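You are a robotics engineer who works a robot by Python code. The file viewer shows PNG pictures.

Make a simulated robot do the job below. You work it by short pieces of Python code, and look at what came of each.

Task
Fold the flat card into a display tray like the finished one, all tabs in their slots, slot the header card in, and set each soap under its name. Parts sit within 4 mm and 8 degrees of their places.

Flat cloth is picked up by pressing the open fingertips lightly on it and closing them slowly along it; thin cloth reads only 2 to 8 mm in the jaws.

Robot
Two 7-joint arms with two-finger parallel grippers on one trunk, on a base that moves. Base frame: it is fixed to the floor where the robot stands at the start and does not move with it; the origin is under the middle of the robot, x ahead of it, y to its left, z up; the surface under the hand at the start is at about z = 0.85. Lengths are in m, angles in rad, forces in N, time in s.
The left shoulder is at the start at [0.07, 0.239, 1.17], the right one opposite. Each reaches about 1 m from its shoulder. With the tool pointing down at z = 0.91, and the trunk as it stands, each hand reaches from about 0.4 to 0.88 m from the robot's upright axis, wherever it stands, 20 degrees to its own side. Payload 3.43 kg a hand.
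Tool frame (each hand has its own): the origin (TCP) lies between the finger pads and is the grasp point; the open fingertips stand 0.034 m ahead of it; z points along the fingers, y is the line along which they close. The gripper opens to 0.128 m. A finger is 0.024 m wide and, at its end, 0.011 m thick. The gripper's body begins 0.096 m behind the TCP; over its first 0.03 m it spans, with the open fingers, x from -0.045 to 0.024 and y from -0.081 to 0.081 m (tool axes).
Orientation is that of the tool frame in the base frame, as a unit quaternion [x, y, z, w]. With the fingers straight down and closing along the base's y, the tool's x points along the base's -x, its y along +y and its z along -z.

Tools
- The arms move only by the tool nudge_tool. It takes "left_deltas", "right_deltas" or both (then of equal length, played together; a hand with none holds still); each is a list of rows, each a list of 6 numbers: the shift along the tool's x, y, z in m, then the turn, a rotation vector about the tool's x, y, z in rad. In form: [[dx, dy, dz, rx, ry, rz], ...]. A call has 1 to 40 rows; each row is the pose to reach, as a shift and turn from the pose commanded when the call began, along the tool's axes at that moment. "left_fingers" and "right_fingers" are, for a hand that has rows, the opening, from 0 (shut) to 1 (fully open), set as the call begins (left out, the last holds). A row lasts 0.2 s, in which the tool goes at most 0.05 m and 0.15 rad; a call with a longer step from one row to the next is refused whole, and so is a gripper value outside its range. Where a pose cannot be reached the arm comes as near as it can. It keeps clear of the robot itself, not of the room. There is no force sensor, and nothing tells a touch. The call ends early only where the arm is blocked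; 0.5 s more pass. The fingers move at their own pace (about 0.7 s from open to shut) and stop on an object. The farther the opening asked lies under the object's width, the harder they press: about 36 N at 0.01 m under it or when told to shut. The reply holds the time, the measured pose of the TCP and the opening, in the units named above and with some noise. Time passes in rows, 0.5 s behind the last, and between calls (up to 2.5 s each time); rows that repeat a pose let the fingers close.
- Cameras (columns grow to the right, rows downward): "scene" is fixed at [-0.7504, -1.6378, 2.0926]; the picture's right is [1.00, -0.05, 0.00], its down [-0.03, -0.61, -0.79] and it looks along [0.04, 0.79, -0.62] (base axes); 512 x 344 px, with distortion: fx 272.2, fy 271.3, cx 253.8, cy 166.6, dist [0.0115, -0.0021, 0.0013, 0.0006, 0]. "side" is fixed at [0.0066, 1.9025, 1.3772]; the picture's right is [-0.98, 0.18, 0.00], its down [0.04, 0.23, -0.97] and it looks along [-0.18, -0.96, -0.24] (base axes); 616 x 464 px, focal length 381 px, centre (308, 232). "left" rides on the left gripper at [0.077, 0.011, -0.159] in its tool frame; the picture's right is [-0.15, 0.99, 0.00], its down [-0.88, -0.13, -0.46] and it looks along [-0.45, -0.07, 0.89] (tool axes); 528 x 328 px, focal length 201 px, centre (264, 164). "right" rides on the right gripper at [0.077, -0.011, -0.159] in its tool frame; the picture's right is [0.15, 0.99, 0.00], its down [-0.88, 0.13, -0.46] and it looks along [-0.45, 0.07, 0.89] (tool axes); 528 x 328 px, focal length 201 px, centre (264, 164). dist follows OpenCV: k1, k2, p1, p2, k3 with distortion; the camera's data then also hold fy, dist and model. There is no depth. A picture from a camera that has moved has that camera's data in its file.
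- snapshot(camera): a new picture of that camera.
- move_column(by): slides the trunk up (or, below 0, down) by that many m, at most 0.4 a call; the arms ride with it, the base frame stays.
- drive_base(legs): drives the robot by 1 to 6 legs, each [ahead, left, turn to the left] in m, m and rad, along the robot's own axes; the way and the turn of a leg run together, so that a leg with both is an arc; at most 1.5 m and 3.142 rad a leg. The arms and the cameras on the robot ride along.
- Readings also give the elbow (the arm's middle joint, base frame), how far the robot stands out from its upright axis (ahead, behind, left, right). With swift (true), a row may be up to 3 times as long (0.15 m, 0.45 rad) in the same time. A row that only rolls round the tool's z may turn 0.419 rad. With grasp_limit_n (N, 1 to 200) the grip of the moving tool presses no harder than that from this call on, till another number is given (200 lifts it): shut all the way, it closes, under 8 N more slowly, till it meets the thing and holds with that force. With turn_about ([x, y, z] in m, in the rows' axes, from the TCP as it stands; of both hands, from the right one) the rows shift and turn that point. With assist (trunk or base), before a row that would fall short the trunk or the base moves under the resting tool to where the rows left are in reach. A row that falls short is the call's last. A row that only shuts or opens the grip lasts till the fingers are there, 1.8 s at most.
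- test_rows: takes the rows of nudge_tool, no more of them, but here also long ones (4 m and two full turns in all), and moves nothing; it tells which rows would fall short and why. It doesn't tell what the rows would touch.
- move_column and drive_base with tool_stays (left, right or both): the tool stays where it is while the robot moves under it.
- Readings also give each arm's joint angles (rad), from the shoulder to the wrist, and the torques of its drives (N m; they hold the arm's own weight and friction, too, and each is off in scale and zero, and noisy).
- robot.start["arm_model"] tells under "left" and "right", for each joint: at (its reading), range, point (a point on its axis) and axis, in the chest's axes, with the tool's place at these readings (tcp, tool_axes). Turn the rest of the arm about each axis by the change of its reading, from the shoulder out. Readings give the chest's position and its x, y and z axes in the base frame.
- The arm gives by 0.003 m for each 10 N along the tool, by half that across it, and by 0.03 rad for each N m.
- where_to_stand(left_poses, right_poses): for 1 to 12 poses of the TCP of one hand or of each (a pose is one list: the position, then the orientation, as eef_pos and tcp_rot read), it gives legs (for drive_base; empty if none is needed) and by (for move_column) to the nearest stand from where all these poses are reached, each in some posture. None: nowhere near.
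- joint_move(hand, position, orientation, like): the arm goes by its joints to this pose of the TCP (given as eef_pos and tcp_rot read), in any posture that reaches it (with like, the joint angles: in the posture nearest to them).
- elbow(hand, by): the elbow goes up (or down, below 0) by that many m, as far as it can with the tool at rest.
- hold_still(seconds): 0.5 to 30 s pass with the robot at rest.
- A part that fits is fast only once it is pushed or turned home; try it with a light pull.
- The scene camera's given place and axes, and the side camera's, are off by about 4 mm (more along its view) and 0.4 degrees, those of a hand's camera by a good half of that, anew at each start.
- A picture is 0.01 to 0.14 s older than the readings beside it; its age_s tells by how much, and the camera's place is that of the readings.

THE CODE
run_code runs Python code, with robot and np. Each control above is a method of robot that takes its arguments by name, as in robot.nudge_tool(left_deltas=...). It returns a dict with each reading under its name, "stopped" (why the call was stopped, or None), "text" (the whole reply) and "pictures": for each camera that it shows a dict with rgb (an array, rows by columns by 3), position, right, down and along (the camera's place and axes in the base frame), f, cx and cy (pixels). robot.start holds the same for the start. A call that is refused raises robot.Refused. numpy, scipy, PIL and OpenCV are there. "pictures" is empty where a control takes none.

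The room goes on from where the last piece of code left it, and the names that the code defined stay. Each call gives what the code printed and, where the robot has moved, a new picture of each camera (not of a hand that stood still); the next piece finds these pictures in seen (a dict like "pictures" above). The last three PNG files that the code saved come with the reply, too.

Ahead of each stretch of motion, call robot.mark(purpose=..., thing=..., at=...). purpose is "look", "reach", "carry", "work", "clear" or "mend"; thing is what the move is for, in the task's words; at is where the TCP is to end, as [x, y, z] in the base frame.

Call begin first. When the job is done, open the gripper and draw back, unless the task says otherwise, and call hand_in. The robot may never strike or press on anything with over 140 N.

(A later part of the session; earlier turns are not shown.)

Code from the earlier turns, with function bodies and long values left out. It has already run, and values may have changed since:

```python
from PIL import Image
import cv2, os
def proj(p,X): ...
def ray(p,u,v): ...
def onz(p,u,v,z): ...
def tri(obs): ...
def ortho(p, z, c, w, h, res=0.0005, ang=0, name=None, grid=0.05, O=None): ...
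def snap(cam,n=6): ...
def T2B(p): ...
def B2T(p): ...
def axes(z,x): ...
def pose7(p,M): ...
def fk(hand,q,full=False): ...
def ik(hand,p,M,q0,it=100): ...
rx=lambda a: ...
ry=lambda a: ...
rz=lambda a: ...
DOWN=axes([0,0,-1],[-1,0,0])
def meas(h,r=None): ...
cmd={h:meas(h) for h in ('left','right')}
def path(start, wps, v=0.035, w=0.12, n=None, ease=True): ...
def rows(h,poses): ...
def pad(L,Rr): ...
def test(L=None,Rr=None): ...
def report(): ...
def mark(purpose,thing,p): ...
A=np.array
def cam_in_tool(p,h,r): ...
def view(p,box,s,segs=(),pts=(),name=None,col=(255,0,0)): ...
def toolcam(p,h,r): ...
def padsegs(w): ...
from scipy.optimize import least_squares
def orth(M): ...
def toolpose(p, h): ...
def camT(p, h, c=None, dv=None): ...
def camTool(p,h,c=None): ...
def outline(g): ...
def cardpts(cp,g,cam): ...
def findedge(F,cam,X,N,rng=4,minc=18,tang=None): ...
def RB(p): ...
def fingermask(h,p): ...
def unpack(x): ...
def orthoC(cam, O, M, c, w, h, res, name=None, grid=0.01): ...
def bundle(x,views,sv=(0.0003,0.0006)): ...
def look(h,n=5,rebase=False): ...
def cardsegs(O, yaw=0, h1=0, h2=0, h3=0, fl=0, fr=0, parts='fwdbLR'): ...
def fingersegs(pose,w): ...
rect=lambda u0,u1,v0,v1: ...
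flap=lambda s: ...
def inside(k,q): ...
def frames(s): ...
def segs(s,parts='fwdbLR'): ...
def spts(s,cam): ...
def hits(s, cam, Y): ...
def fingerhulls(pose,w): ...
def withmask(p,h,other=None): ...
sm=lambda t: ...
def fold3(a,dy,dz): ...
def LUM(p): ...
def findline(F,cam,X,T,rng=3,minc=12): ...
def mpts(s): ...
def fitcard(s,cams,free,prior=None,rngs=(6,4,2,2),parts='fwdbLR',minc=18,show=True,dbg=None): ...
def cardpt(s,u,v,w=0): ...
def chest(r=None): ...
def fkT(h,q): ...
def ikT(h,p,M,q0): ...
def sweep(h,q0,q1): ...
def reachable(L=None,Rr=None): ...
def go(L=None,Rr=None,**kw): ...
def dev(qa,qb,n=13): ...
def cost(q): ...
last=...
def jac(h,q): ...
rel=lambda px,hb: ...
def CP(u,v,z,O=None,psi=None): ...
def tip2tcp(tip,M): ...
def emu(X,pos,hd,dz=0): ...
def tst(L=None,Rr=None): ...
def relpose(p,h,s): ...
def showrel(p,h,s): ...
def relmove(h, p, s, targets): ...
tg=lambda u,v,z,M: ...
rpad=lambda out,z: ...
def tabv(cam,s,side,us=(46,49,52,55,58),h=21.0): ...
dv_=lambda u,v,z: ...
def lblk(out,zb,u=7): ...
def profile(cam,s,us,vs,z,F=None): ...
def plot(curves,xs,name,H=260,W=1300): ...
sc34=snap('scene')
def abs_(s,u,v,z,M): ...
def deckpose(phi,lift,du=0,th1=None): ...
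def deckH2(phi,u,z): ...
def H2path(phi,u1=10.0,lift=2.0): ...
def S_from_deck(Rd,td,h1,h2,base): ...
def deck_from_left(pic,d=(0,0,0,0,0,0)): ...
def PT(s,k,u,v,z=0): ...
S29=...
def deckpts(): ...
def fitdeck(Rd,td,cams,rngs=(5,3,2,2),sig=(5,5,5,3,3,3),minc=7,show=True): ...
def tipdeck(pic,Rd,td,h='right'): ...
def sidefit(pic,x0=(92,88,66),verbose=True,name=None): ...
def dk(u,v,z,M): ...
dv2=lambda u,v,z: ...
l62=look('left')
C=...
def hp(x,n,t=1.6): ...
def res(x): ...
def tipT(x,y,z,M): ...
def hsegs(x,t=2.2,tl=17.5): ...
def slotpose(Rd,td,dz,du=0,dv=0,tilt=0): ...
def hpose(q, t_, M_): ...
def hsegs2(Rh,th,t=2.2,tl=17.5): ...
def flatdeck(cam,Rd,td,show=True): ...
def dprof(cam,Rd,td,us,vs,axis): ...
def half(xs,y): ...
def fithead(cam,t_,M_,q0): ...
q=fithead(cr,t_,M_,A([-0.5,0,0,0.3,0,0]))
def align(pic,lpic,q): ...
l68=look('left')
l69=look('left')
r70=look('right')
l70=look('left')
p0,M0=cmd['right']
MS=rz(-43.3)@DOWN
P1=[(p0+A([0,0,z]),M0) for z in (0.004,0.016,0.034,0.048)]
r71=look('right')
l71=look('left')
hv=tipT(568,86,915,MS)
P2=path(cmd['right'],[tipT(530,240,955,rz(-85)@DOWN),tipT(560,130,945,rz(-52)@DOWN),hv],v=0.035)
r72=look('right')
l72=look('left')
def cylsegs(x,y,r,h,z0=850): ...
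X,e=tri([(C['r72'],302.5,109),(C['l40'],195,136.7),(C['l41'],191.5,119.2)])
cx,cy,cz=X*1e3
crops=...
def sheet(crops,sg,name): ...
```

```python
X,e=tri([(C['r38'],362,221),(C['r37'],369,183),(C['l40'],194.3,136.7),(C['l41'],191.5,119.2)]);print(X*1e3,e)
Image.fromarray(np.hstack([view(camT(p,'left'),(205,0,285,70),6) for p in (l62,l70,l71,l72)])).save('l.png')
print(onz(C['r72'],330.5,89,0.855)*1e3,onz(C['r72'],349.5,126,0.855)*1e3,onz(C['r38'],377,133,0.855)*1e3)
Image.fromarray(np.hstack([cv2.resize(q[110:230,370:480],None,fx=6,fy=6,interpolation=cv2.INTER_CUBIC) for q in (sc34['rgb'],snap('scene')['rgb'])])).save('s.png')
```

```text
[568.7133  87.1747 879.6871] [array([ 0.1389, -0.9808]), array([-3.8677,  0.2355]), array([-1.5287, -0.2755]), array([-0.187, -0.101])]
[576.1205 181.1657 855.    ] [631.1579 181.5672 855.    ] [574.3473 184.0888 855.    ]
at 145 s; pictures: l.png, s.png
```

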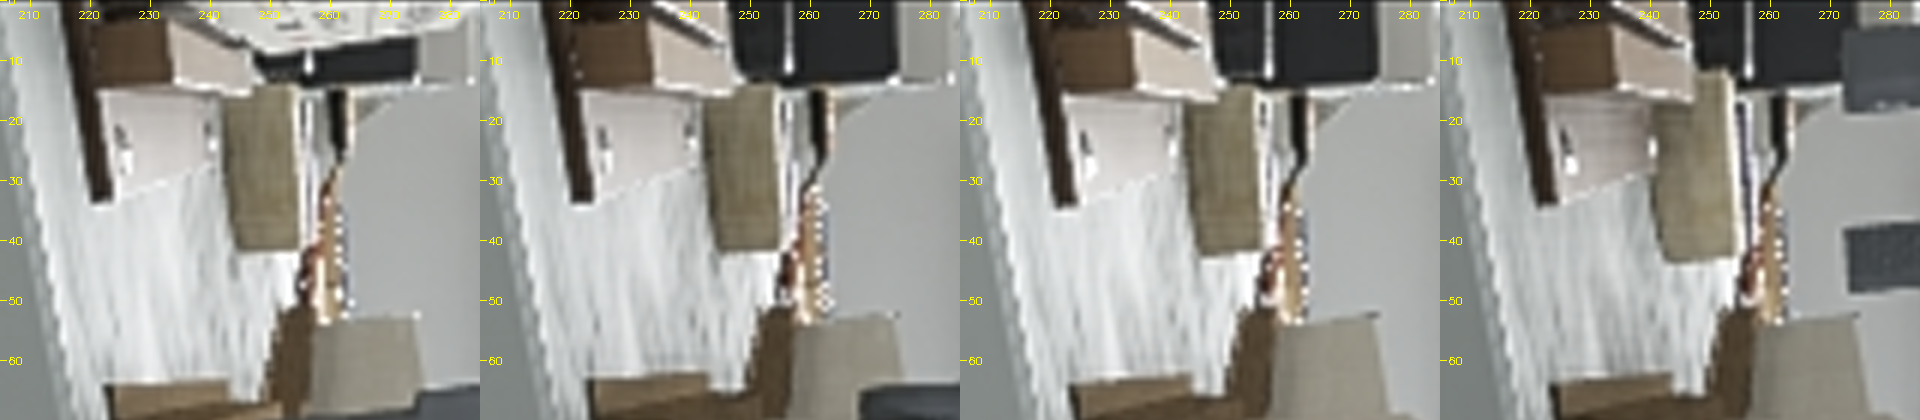

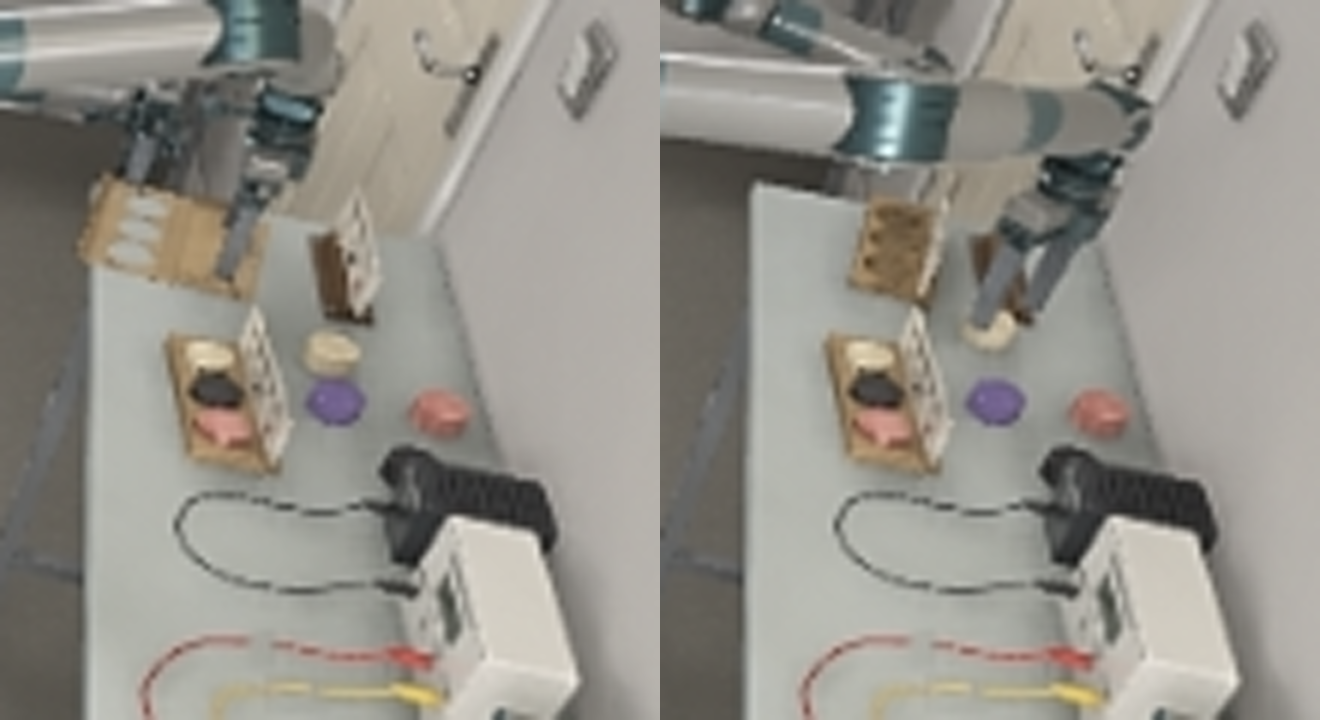

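```python
def cylobs(cam,x,z0=850.0):
    cx,cy,r,h=x;o=cam['position']*1e3;a=np.radians(np.arange(0,360,7.5));X=[];N=[];T=[];K=[]
    for ai in a:
        n=A([np.cos(ai),np.sin(ai),0]);p=A([cx,cy,0])+r*n;f=((o-p)*n)[:2].sum()/np.linalg.norm(o-p-A([0,0,z0]))
        t=A([-n[1],n[0],0])
        if f<-0.03: X.append((ai,1));N.append(n);T.append(t);K.append('top')
        elif f>0.08: X.append((ai,0));N.append(n);T.append(t);K.append('bot');X.append((ai,1));N.append(n);T.append(t);K.append('rim')
    d=o[:2]-A([cx,cy]);D=np.linalg.norm(d)
    if D>3*r:
        for sg in(-1,1):
            ai=np.arctan2(d[1],d[0])+sg*np.arccos(r/D)
            for k in(0.3,0.5,0.7): X.append((ai,k));N.append(A([np.cos(ai),np.sin(ai),0]));T.append(A([0,0,1.]));K.append('side')
    return A(X),A(N),A(T),A(K)
def cylpts(Xp,x,z0=850.0): return np.c_[x[0]+x[2]*np.cos(Xp[:,0]),x[1]+x[2]*np.sin(Xp[:,0]),z0+x[3]*Xp[:,1]]*1e-3
def fitcyl(cams,x0,Fn,sig=(20,20,3,3),rngs=(5,3,2,2),z0=850.0,minc=12,rim=True):
    x=A(x0,float)
    for rng in rngs:
        obs=[]
        for cam in cams:
            Xp,N,T,K=cylobs(cam,x,z0);P_=cylpts(Xp,x,z0)
            uv,n,ok=findedge(Fn(cam),cam,P_,N,rng,minc=minc,tang=T);uv2,n2,ok2=findedge(LUM(cam),cam,P_,N,rng,minc=minc,tang=T)
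            m=K=='rim';uv[m]=uv2[m];ok[m]=ok2[m]&rim
            if 'mask' in cam:
                ii=np.clip(uv.astype(int),0,[527,327]);ok&=cam['mask'][ii[:,1],ii[:,0]]==0
            obs.append((Xp,uv,n,ok))
        r=least_squares(lambda x:np.concatenate([((proj(c,cylpts(Xp,x,z0))-uv)*n).sum(1)[ok]/0.4 for c,(Xp,uv,n,ok) in zip(cams,obs)]+[(x-A(x0))/A(sig)]),x,loss='cauchy');x=r.x
    print('cyl',np.round(x,1),'sd',np.round(np.sqrt(np.diag(np.linalg.pinv(r.jac.T@r.jac))),2),[o[3].sum() for o in obs],'mad',np.round(np.median(abs(r.fun))*.4,2));return x
for k in ('r38','r37'):
    last_w=last['right_width'];last['right_width']={'r38':0.0128,'r37':0.128}[k];C[k]=withmask(globals()[k],'right');last['right_width']=last_w
xo=fitcyl([C['r38'],C['r37'],C['l40'],C['l41']],[569,87,26.5,29],RB)
sheet([('r38',(325,180,390,245)),('r37',(335,145,400,210)),('l40',(175,120,215,160)),('l41',(172,103,212,143))],cylsegs(*xo),'h.png')
r73=look('right');l73=look('left');C['r73']=withmask(r73,'right');C['l73']=camT(l73,'left')
print(np.abs(r73['rgb'][75:140,270:335].astype(float)-r72['rgb'][75:140,270:335]).mean())
xc=fitcyl([C['r73']],[571,141,xo[2],xo[3]],RB,sig=(20,20,1,0.2))
sheet([('r73',(270,75,335,140)),('l73',(228,5,270,47))],cylsegs(*xc),'h2.png')
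```

```text
cyl [570.5  82.2  26.1  28. ] sd [0.18 0.36 0.23 0.2 ] [np.int64(42), np.int64(19), np.int64(74), np.int64(73)] mad 0.43
right true [0.5681 0.0883 0.9495] err [0.12 2.26 0.53] [-0.19  0.11  0.13]
left true [0.4911 0.499  0.8944] err [1.02 1.51 2.61] [ 0.3  -0.08  0.31]
2.518500986193294
cyl [573.8 141.   26.6  28. ] sd [0.14 0.13 0.1  0.22] [np.int64(51)] mad 0.14
at 145 s; pictures: h.png, h2.png
```

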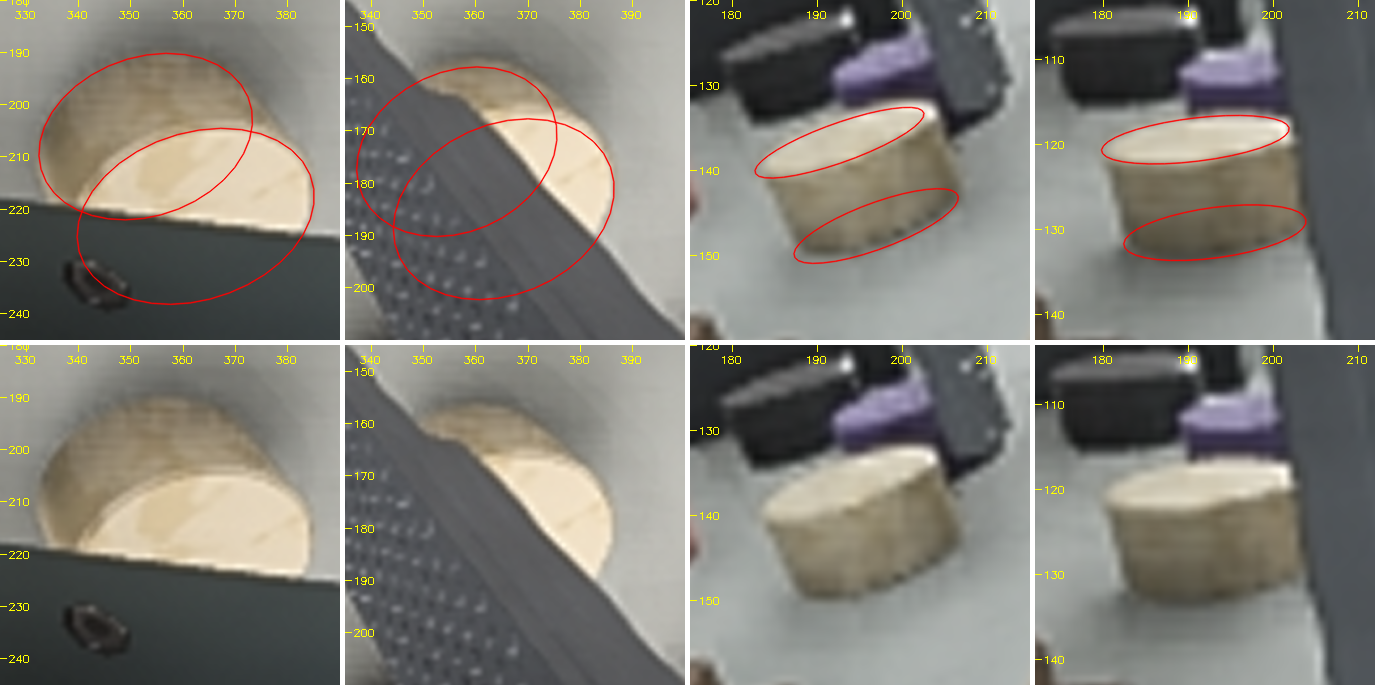

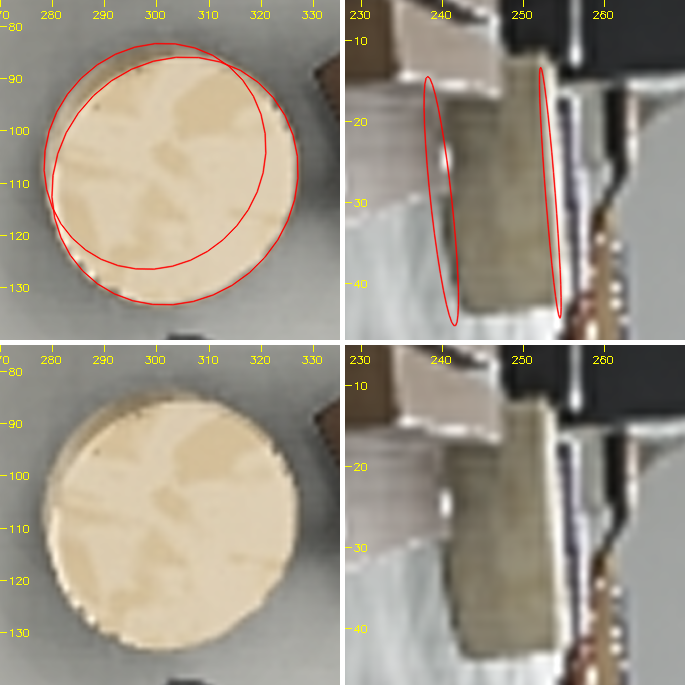

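```python
MA=rz(0)@DOWN
def tcpT(x,y,z,M): return (A([x,y,z])*1e-3,M)
g=tcpT(573.8,140.3,903,MA)
P=path(cmd['right'],[tcpT(573,132,940,rz(-8)@DOWN),tcpT(573.8,140.3,925,MA),g],v=0.02,w=0.13)
print(len(P),tst(None,P))
mark('reach','cream oat soap',g[0])
go(None,P[:-2],rf=0.53,quiet=True)
r74=look('right');C['r74']=withmask(r74,'right')
xc=fitcyl([C['r74']],[573.8,141,26.4,27.5],RB,sig=(20,20,1,2))
print(toolpose(r74,'right')[0]*1e3,P[-3][0]*1e3)
view(C['r74'],(190,70,350,220),6,cylsegs(*xc),name='r.png')
```

```text
9 ok
["right joints allow a turn about the tool's z of: [5.411, -0.698]"]
right true [0.5732 0.1399 0.9276] err [-0.44  0.97  0.23] [-0.14 -0.1  -0.17]
cyl [575.4 140.7  27.1  24.5] sd [0.35 0.12 0.19 1.06] [np.int64(55)] mad 0.1
[573.229  139.9487 927.6182] [573.6728 138.9804 927.3847]
at 148 s; pictures: scene, right, side, r.png
```

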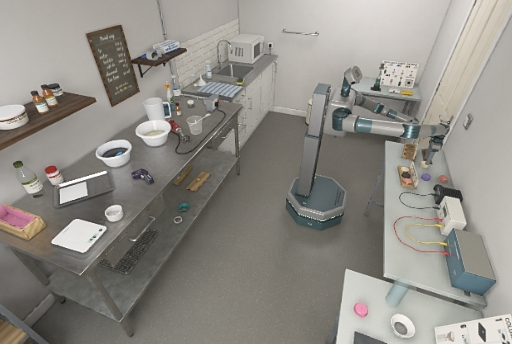

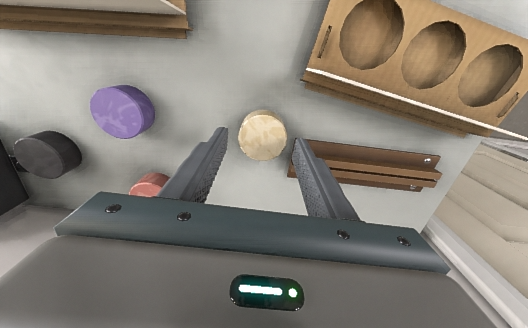

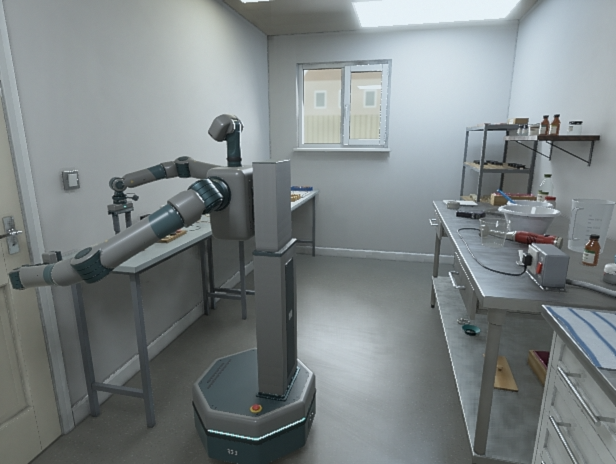

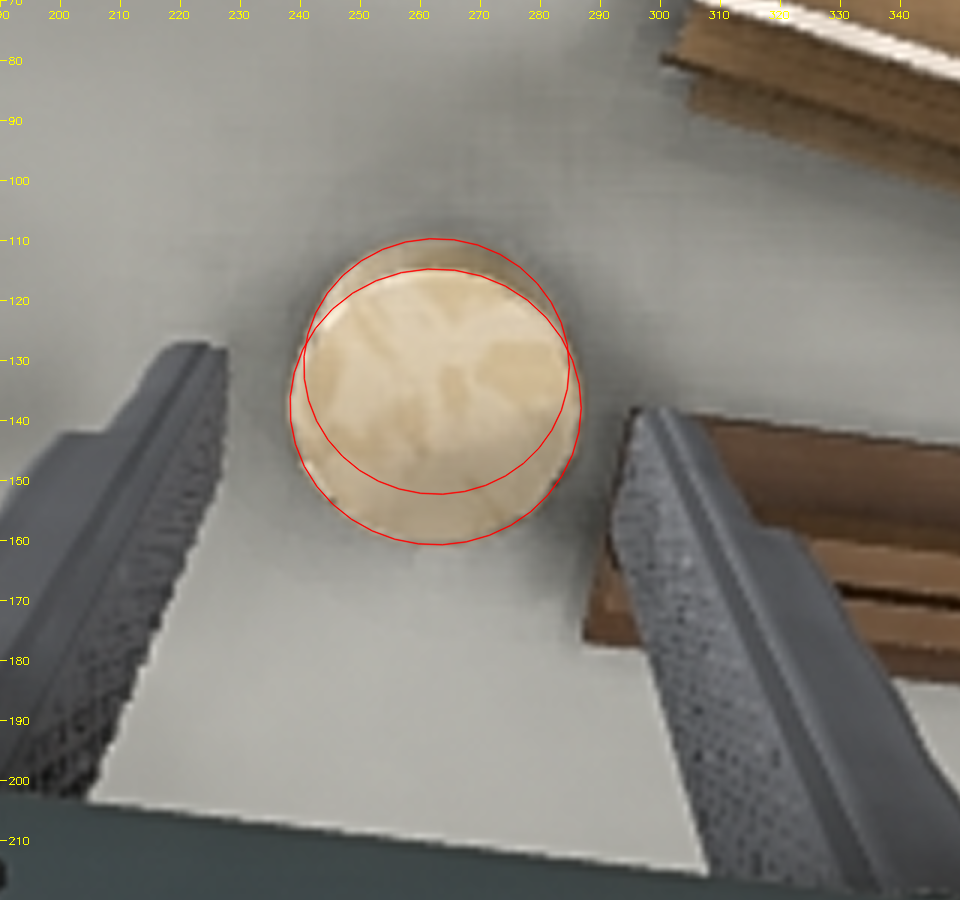

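```python
xc=fitcyl([C['r73'],C['r74']],[574.5,141,26.6,26.5],RB,sig=(20,20,1,3))
NEG=lambda c:-LUM(c)
BG=lambda c:c['rgb'][...,2].astype(float)-c['rgb'][...,1].astype(float)
RG=lambda c:c['rgb'][...,0].astype(float)-c['rgb'][...,1].astype(float)
print(onz(C['r74'],119,112,0.876)*1e3,onz(C['r74'],40,157,0.876)*1e3,onz(C['r74'],147,190,0.876)*1e3)
a=onz(C['r74'],119,112,0.876)*1e3;xp=fitcyl([C['r74']],[a[0],a[1],26.5,26.5],BG,sig=(20,20,2,4),minc=8)
a=onz(C['r74'],40,157,0.876)*1e3;xb=fitcyl([C['r74']],[a[0],a[1],26.5,26.5],NEG,sig=(20,20,2,4),minc=8)
a=onz(C['r74'],147,190,0.876)*1e3;xk=fitcyl([C['r74'],C['r73'],C['r37']],[676,0,26.5,26.5],RG,sig=(20,20,0.5,1),minc=8,rngs=(7,5,3,2))
sheet([('r74',(85,75,165,155)),('r74',(5,115,90,200)),('r74',(115,160,185,230)),('r37',(390,185,460,255))],cylsegs(*xp)+cylsegs(*xb)+cylsegs(*xk),'h.png')
```

```text
cyl [574.7 140.8  26.9  25.9] sd [0.27 0.1  0.15 0.87] [np.int64(50), np.int64(55)] mad 0.21
[564.3831 -11.8632 876.    ] [ 629.9553 -113.6461  876.    ] [661.4284   3.6711 876.    ]
cyl [567.7 -14.9  26.8  25.3] sd [0.16 0.24 0.14 0.48] [np.int64(70)] mad 0.12
cyl [ 633.9 -115.8   26.9   24.8] sd [0.18 0.24 0.14 0.25] [np.int64(54)] mad 0.13
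cyl [677.7   6.   27.2  23.9] sd [0.26 0.23 0.16 0.37] [np.int64(23), np.int64(33), np.int64(35)] mad 0.24
at 148 s; pictures: h.png
```

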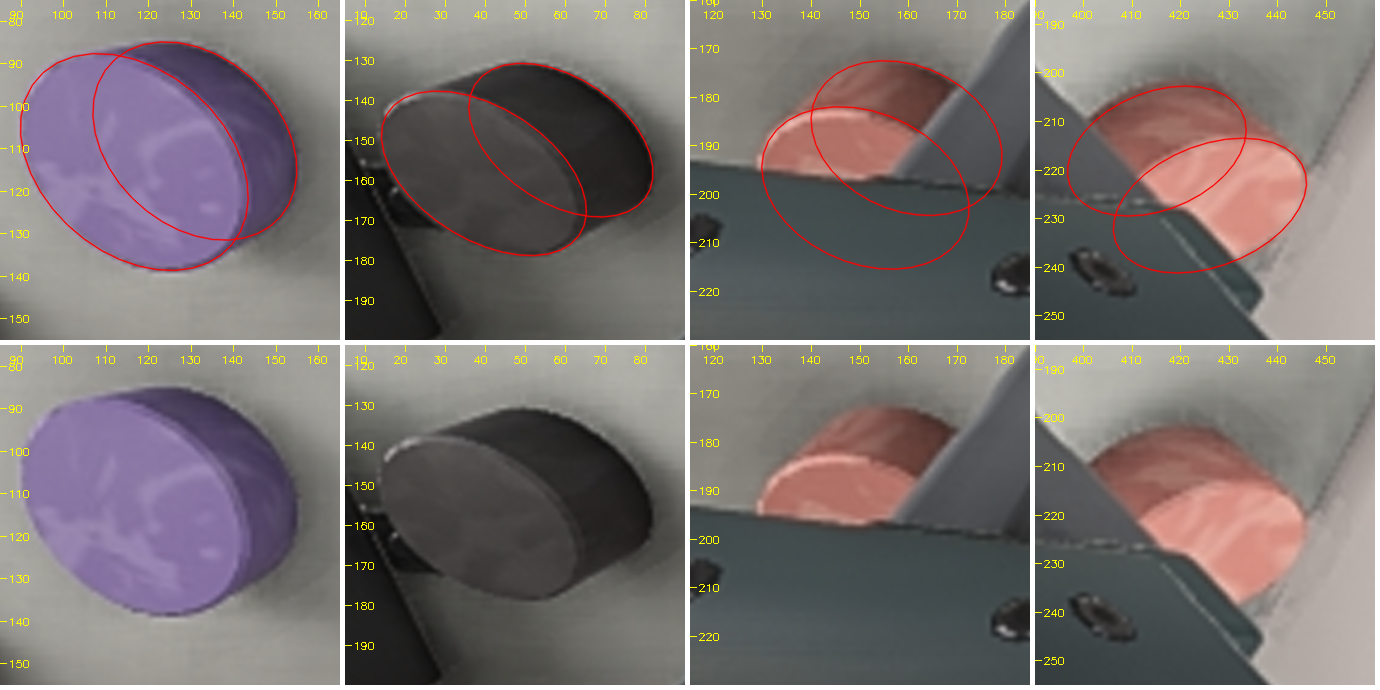

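```python
g=tcpT(575.3,140.7,901.5,MA)
P=path(cmd['right'],[g],n=3)
go(None,P,quiet=True)
go(None,[g],rf=0.3,grasp_limit_n=16)
r75=look('right');C['r75']=withmask(r75,'right')
xg=fitcyl([C['r75']],[575,140.7,26.9,25.5],RB,sig=(20,20,0.3,0.5))
t_,M_=toolpose(r75,'right');SO=M_.T@(A([xg[0],xg[1],850])*1e-3-t_);print('soap bottom in tool',SO*1e3)
view(C['r75'],(190,70,350,220),6,cylsegs(*xg),name='r.png')
```

```text
["right joints allow a turn about the tool's z of: [5.411, -0.698]"]
["right joints allow a turn about the tool's z of: [5.411, -0.698]"]
left p [0.4899 0.4975 0.8928] err mm [-0.2  0.1  1. ] rot err deg [ 0.42 -0.02  0.34] w 0.0072
    q [0.894, 0.782, -1.009, 1.019, 2.707, -1.562, 3.021] tq [27.3, 7.84, 6.19, 5.74, 0.78, 0.1, -0.65] elbow [0.1932 0.7499 0.9806]
right p [0.5759 0.1423 0.9038] err mm [0.6 1.6 2.3] rot err deg [-0.27  0.18 -0.22] w 0.0505
    q [1.728, 0.258, -1.958, 1.222, -1.304, 1.306, -2.25] tq [32.21, 0.83, 8.23, -3.27, -0.02, -0.25, -0.13] elbow [ 0.3407 -0.0924  1.2256]
right true [0.5757 0.1429 0.9047] err [0.35 2.25 3.16] [-0.23  0.22 -0.26]
cyl [575.4 142.   27.2  25.4] sd [0.19 0.16 0.12 0.47] [np.int64(41)] mad 0.11
soap bottom in tool [ 0.0733 -0.7082 54.6689]
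at 150 s; pictures: scene, right, side, r.png
```

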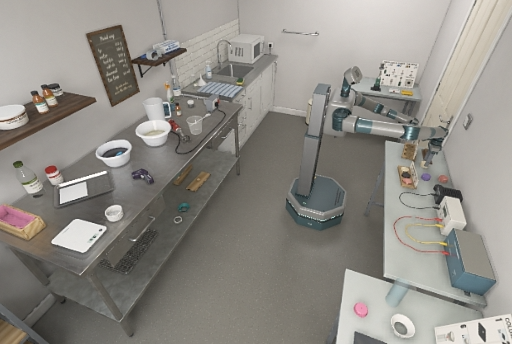

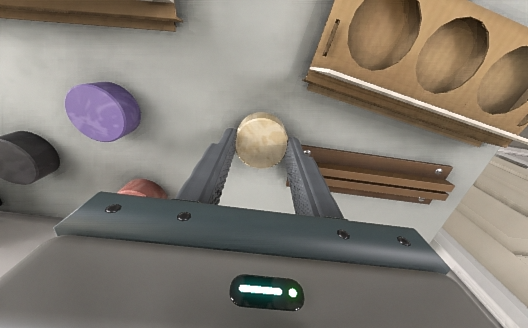

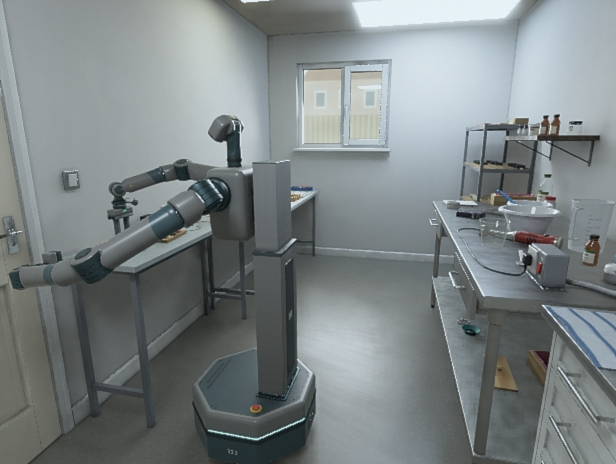

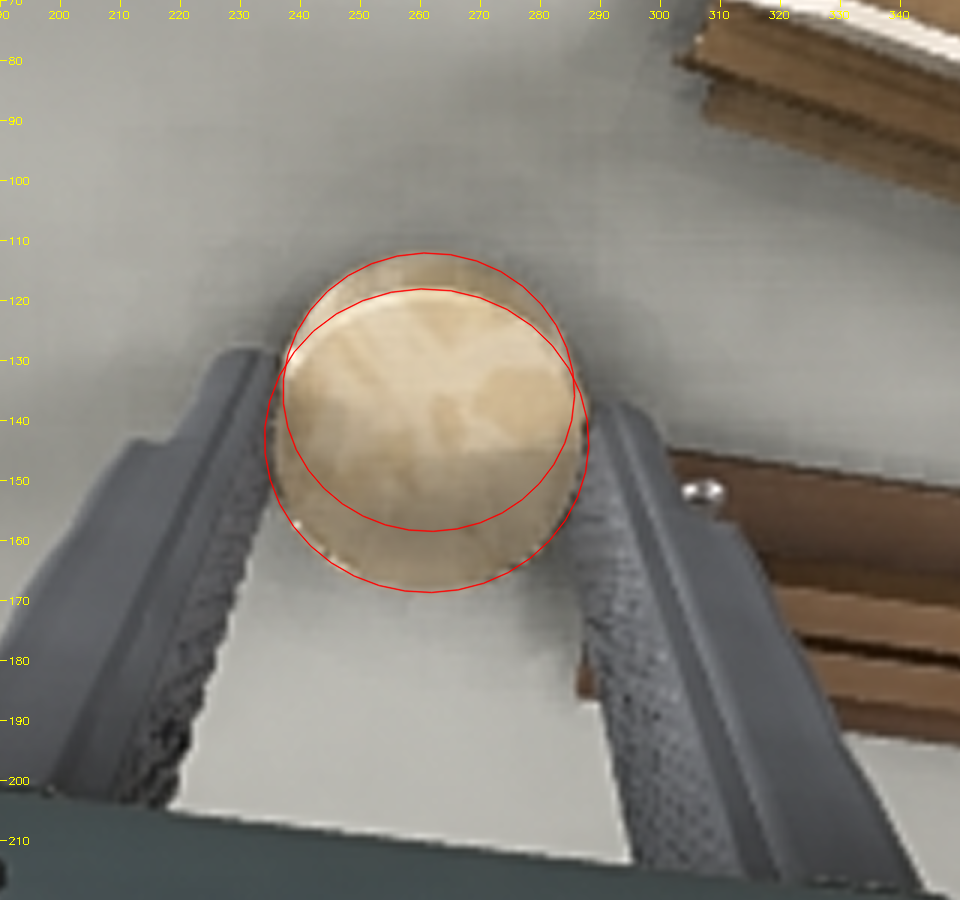

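```python
m71=withmask(r71,'right');R2,t2=flatdeck(C['r75'],rz(-8.3)@ry(180),A([0.4383,0.2988,0.868]))
Rd,td=rz(-8.3)@ry(180),A([0.4383,0.2988,0.868])
def hole(v,R_=None,t_=None):
    R_=Rd if R_ is None else R_;t_=td if t_ is None else t_
    return t_+R_@A([-35.6,v,0])*1e-3
hc=hole(66)*1e3;print(hc)
p0,M0=cmd['right'];MB=rz(-8.3)@DOWN
hv=tcpT(hc[0],hc[1]+0.7,868.7+54.5+7,MB)
P=path(cmd['right'],[tcpT(575,141,925,MA),tcpT(566,158,985,MA),tcpT(530,215,1002,rz(-3)@DOWN),tcpT(478,300,997,rz(-7)@DOWN),tcpT(hc[0]-3,hc[1]-6,965,MB),hv],v=0.03)
print(len(P),tst(None,P));print(np.round([p*1e3 for p,M in P]))
mark('carry','cream oat soap',A([hc[0],hc[1],906])*1e-3)
go(None,P[:2],quiet=True)
r76=look('right');print(last['right_width'])
Image.fromarray(np.hstack([view(camT(p,'right'),(220,100,305,185),7) for p in (r75,r76)])).save('r.png')
```

```text
deck H2 [439.1 298.  868.5] centre z 868.3 yaw/pitch/roll [-8.41  0.3   0.02] sd [0.07 0.16 0.22 0.06 0.05 0.08] n [np.int64(110)] mad 0.19
[483.0546 358.9696 868.    ]
15 ok
[[ 575.  141.  917.]
 [ 573.  144.  936.]
 [ 570.  150.  957.]
 [ 567.  157.  980.]
 [ 555.  175.  990.]
 [ 541.  197.  997.]
 [ 527.  221. 1002.]
 [ 512.  245. 1000.]
 [ 497.  268.  999.]
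 [ 483.  292.  997.]
 [ 479.  314.  989.]
 [ 479.  335.  976.]
 [ 480.  353.  965.]
 [ 482.  357.  946.]
 [ 483.  360.  930.]]
["right joints allow a turn about the tool's z of: [5.411, -0.698]"]
right true [0.5733 0.1469 0.9358] err [-0.    2.79 -0.23] [-0.29  0.23 -0.33]
0.0505
at 151 s; pictures: scene, right, side, r.png
```

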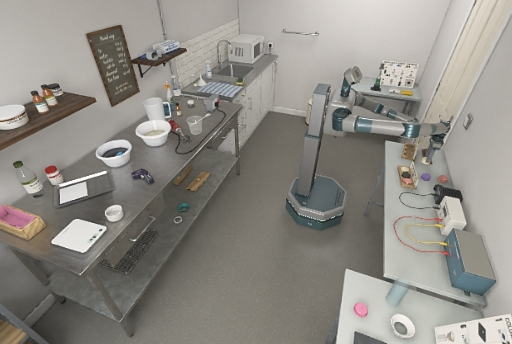

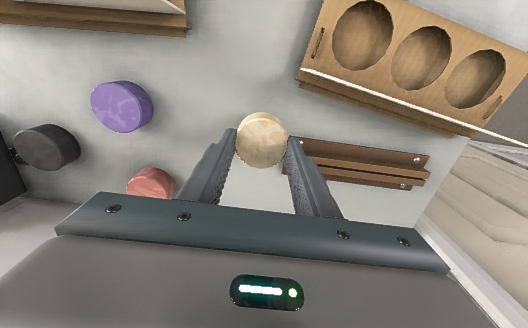

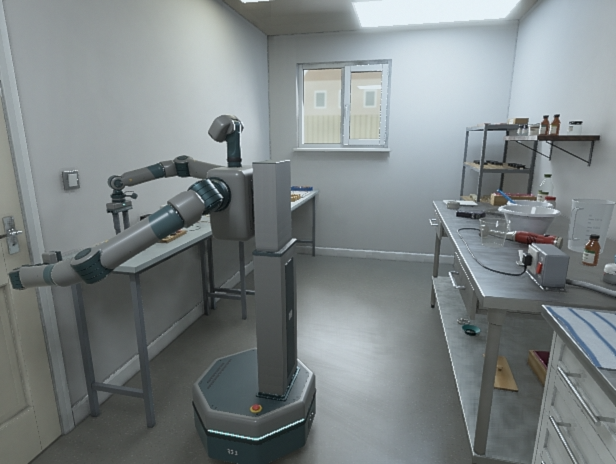

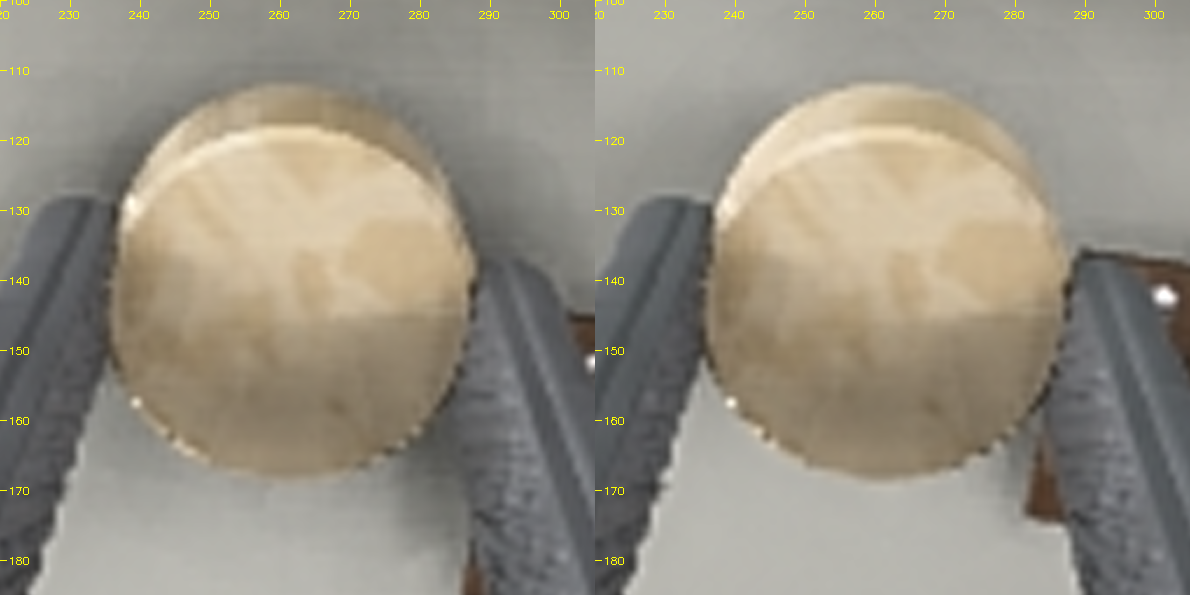

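```python
go(None,P[2:],quiet=True)
def placecheck(pic,v,SO,extra=(),name='r.png'):
    cam=withmask(pic,'right');t_,M_=toolpose(pic,'right');b=t_+M_@SO
    m=cam['mask'].copy()
    for x in [(b[0]*1e3,b[1]*1e3,27.5,26,b[2]*1e3)]+list(extra):
        cv2.fillConvexPoly(m,cv2.convexHull(proj(cam,np.vstack(cylsegs(*x))).astype(np.int32)),1)
    cam['mask']=cv2.dilate(m,np.ones((3,3),np.uint8))
    R2,t2=flatdeck(cam,Rd,td);Ru=R2@ry(180).T
    e=Ru.T@(b-hole(v,R2,t2))*1e3;print('soap bottom rel. hole centre',np.round(e,2))
    view(cam,(130,60,400,200),5,segs(S_from_deck(R2,t2,88,92.9,dict(S29,h3=85)),'d')+cylsegs(b[0]*1e3,b[1]*1e3,26.7,25.5,b[2]*1e3),name=name)
    return e,Ru,R2,t2
r77=look('right');SO=A([0.07,-0.9,54.5])*1e-3
e,Ru,R2,t2=placecheck(r77,66,SO)
```

```text
["right joints allow a turn about the tool's z of: [5.061, -1.222]"]
right true [0.4837 0.359  0.9294] err [ 0.65 -0.66 -0.81] [ 0.03 -0.14  0.04]
deck H2 [439.3 298.1 867.2] centre z 867.0 yaw/pitch/roll [-8.37  0.3   0.02] sd [0.13 0.17 0.38 0.06 0.05 0.08] n [np.int64(98)] mad 0.18
soap bottom rel. hole centre [-0.5  -0.11  7.82]
at 154 s; pictures: scene, right, side, r.png
```

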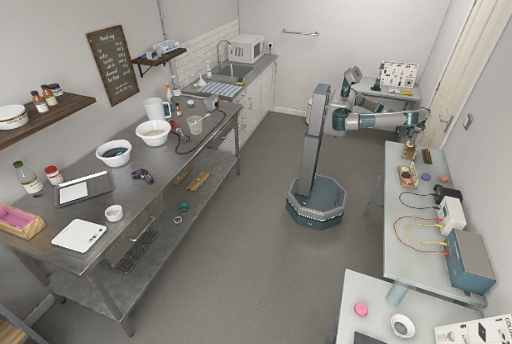

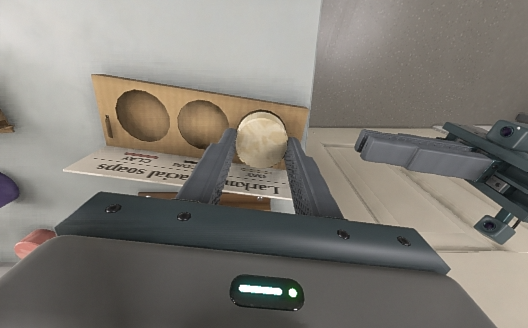

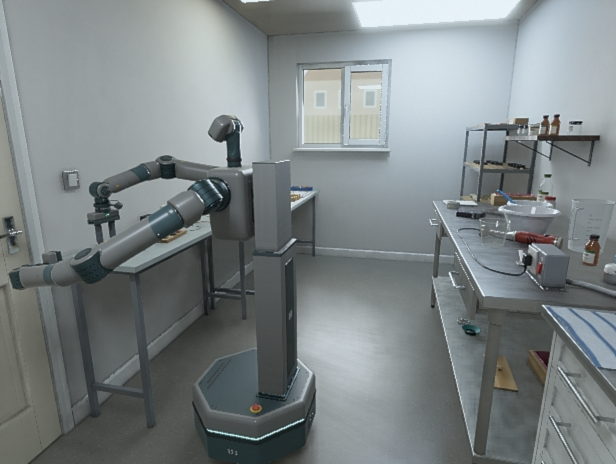

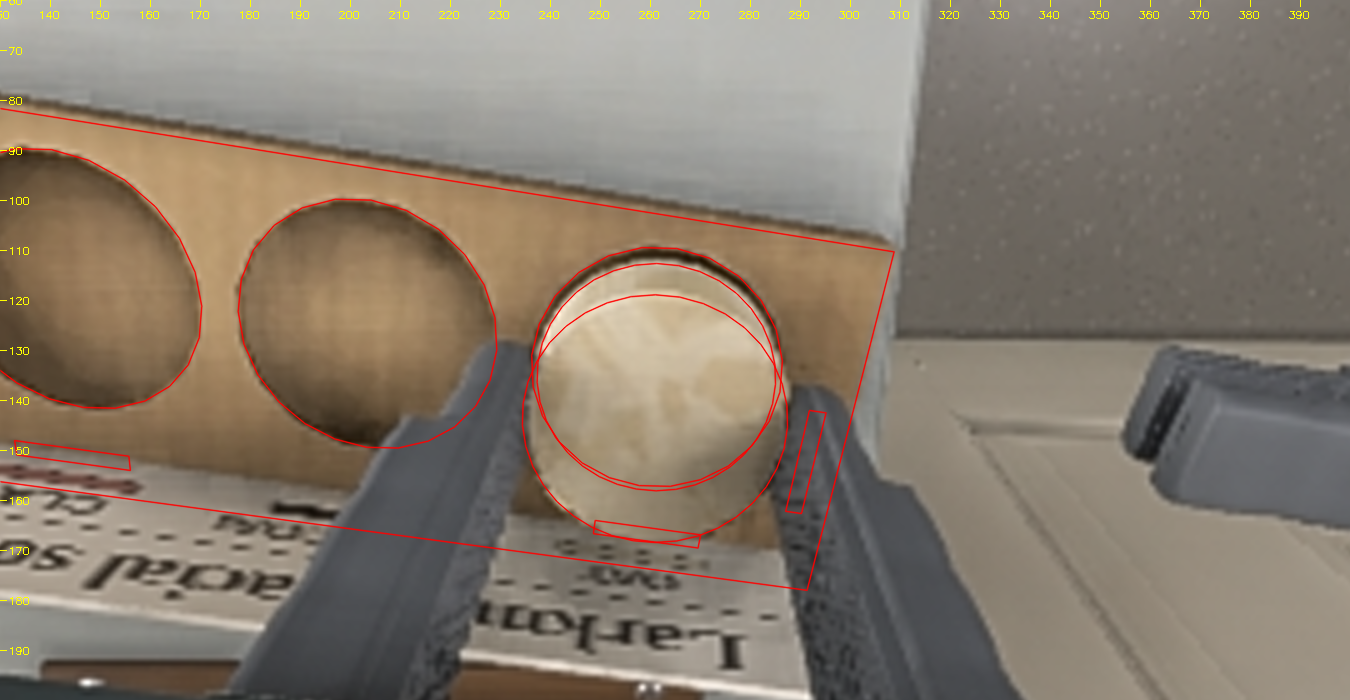

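```python
p0,M0=cmd['right'];pn=p0-Ru@A([e[0],e[1],0])*1e-3
P=[(pn+A([0,0,-z]),rz(a)@M0) for z,a in ((0.005,4),(0.013,10),(0.020,13),(0.0255,13))]
go(None,P)
r78=look('right');l78=look('left')
e,Ru,R2,t2=placecheck(r78,66,SO)
view(camT(l78,'left'),(210,45,320,150),10,name='l.png')
```

```text
["right joints allow a turn about the tool's z of: [5.236, -0.873]"]
left p [0.49   0.4976 0.8928] err mm [-0.1  0.1  1. ] rot err deg [ 0.42 -0.02  0.34] w 0.0072
    q [0.894, 0.782, -1.009, 1.021, 2.707, -1.56, 3.021] tq [27.75, 8.57, 6.14, 6.18, 0.75, -0.01, -0.56] elbow [0.1932 0.7499 0.9806]
right p [0.4846 0.3591 0.9055] err mm [ 1.  -0.6  0.8] rot err deg [-0.03  0.11  0.09] w 0.0505
    q [1.742, -0.098, -1.93, 1.22, -1.274, 1.285, -1.993] tq [29.62, 2.73, 8.27, -3.39, -0.17, -0.44, -0.09] elbow [0.3399 0.0613 1.231 ]
right true [0.484  0.361  0.9058] err [0.45 1.25 1.06] [-0.12  0.08  0.09]
left true [0.4913 0.4988 0.8944] err [1.16 1.39 2.62] [ 0.3  -0.08  0.3 ]
deck H2 [438.6 299.  867.4] centre z 867.2 yaw/pitch/roll [-8.27  0.3   0.  ] sd [0.14 0.15 0.31 0.05 0.05 0.13] n [np.int64(86)] mad 0.19
soap bottom rel. hole centre [  0.6    0.85 -15.95]
at 155 s; pictures: scene, right, side, r.png, l.png
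```

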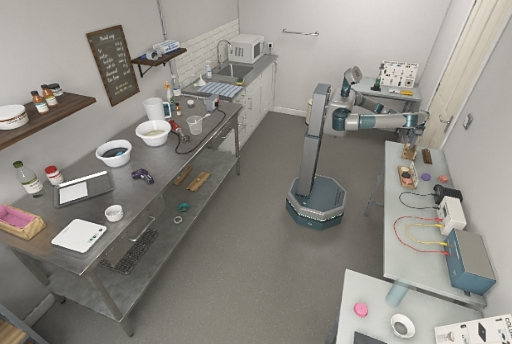

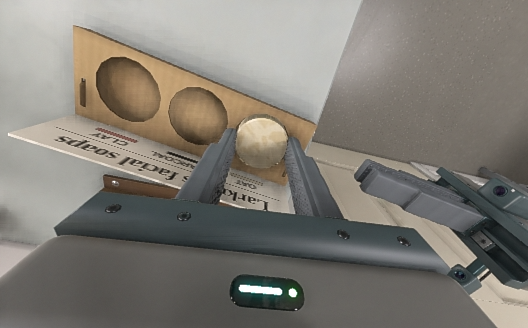

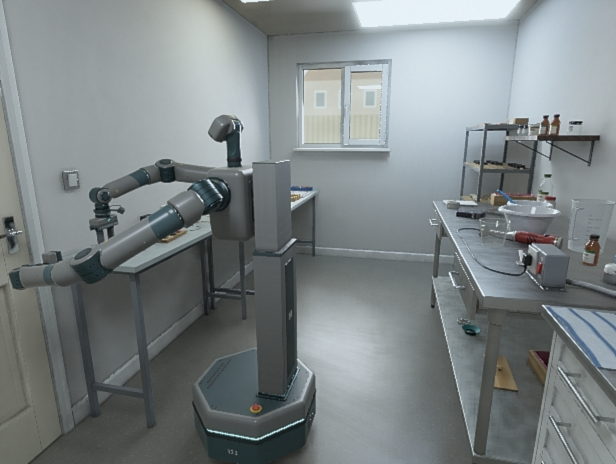

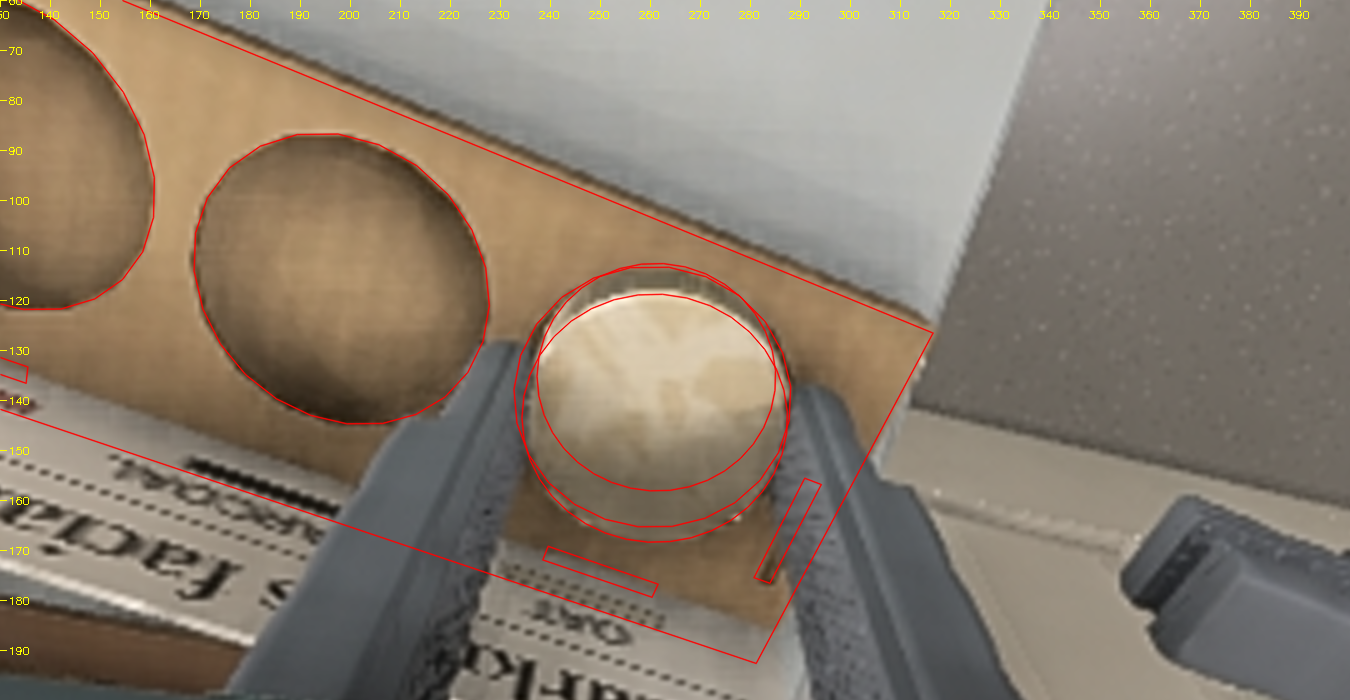

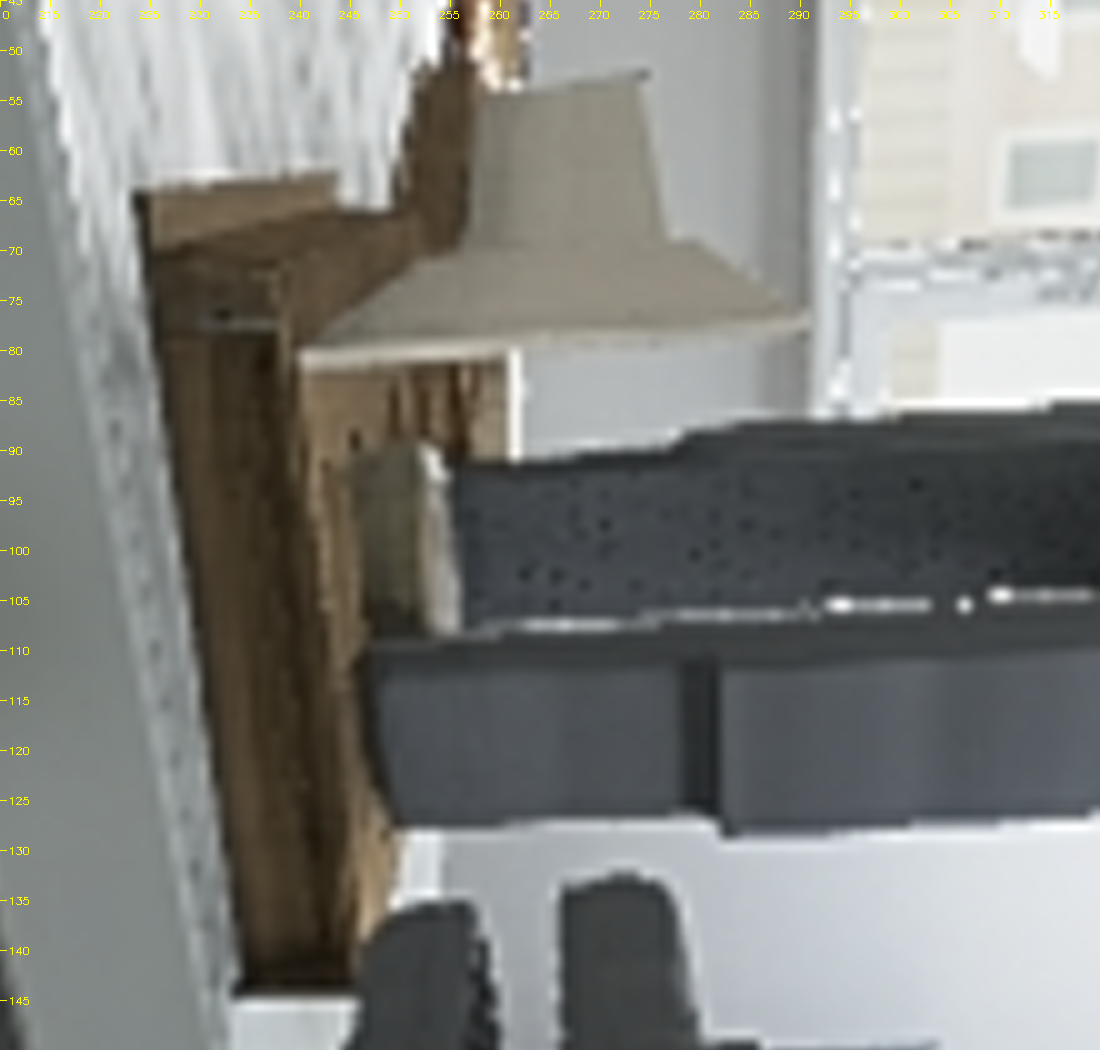

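```python
C['r76']=camT(r76,'right');C['r75']=camT(r75,'right')
Image.fromarray(np.hstack([view(C[k],(0,100,100,250),6) for k in ('r74','r76')])).save('r.png')
view(C['l41'],(150,70,215,125),12,name='l.png')
for ang in (-75,-60):
    M=rz(ang)@DOWN
    print(ang,tst(None,[tcpT(480,350,995,MB),tcpT(560,100,1000,rz(-40)@DOWN),tcpT(634,-116,960,M),tcpT(634,-116,900,M)]),tst(None,[tcpT(480,350,995,MB),tcpT(560,100,1000,rz(-40)@DOWN),tcpT(678,6,990,M),tcpT(678,6,900,M)]))
```

```text
-75 ok ok
-60 ok ok
at 155 s; pictures: scene, side, r.png, l.png
```

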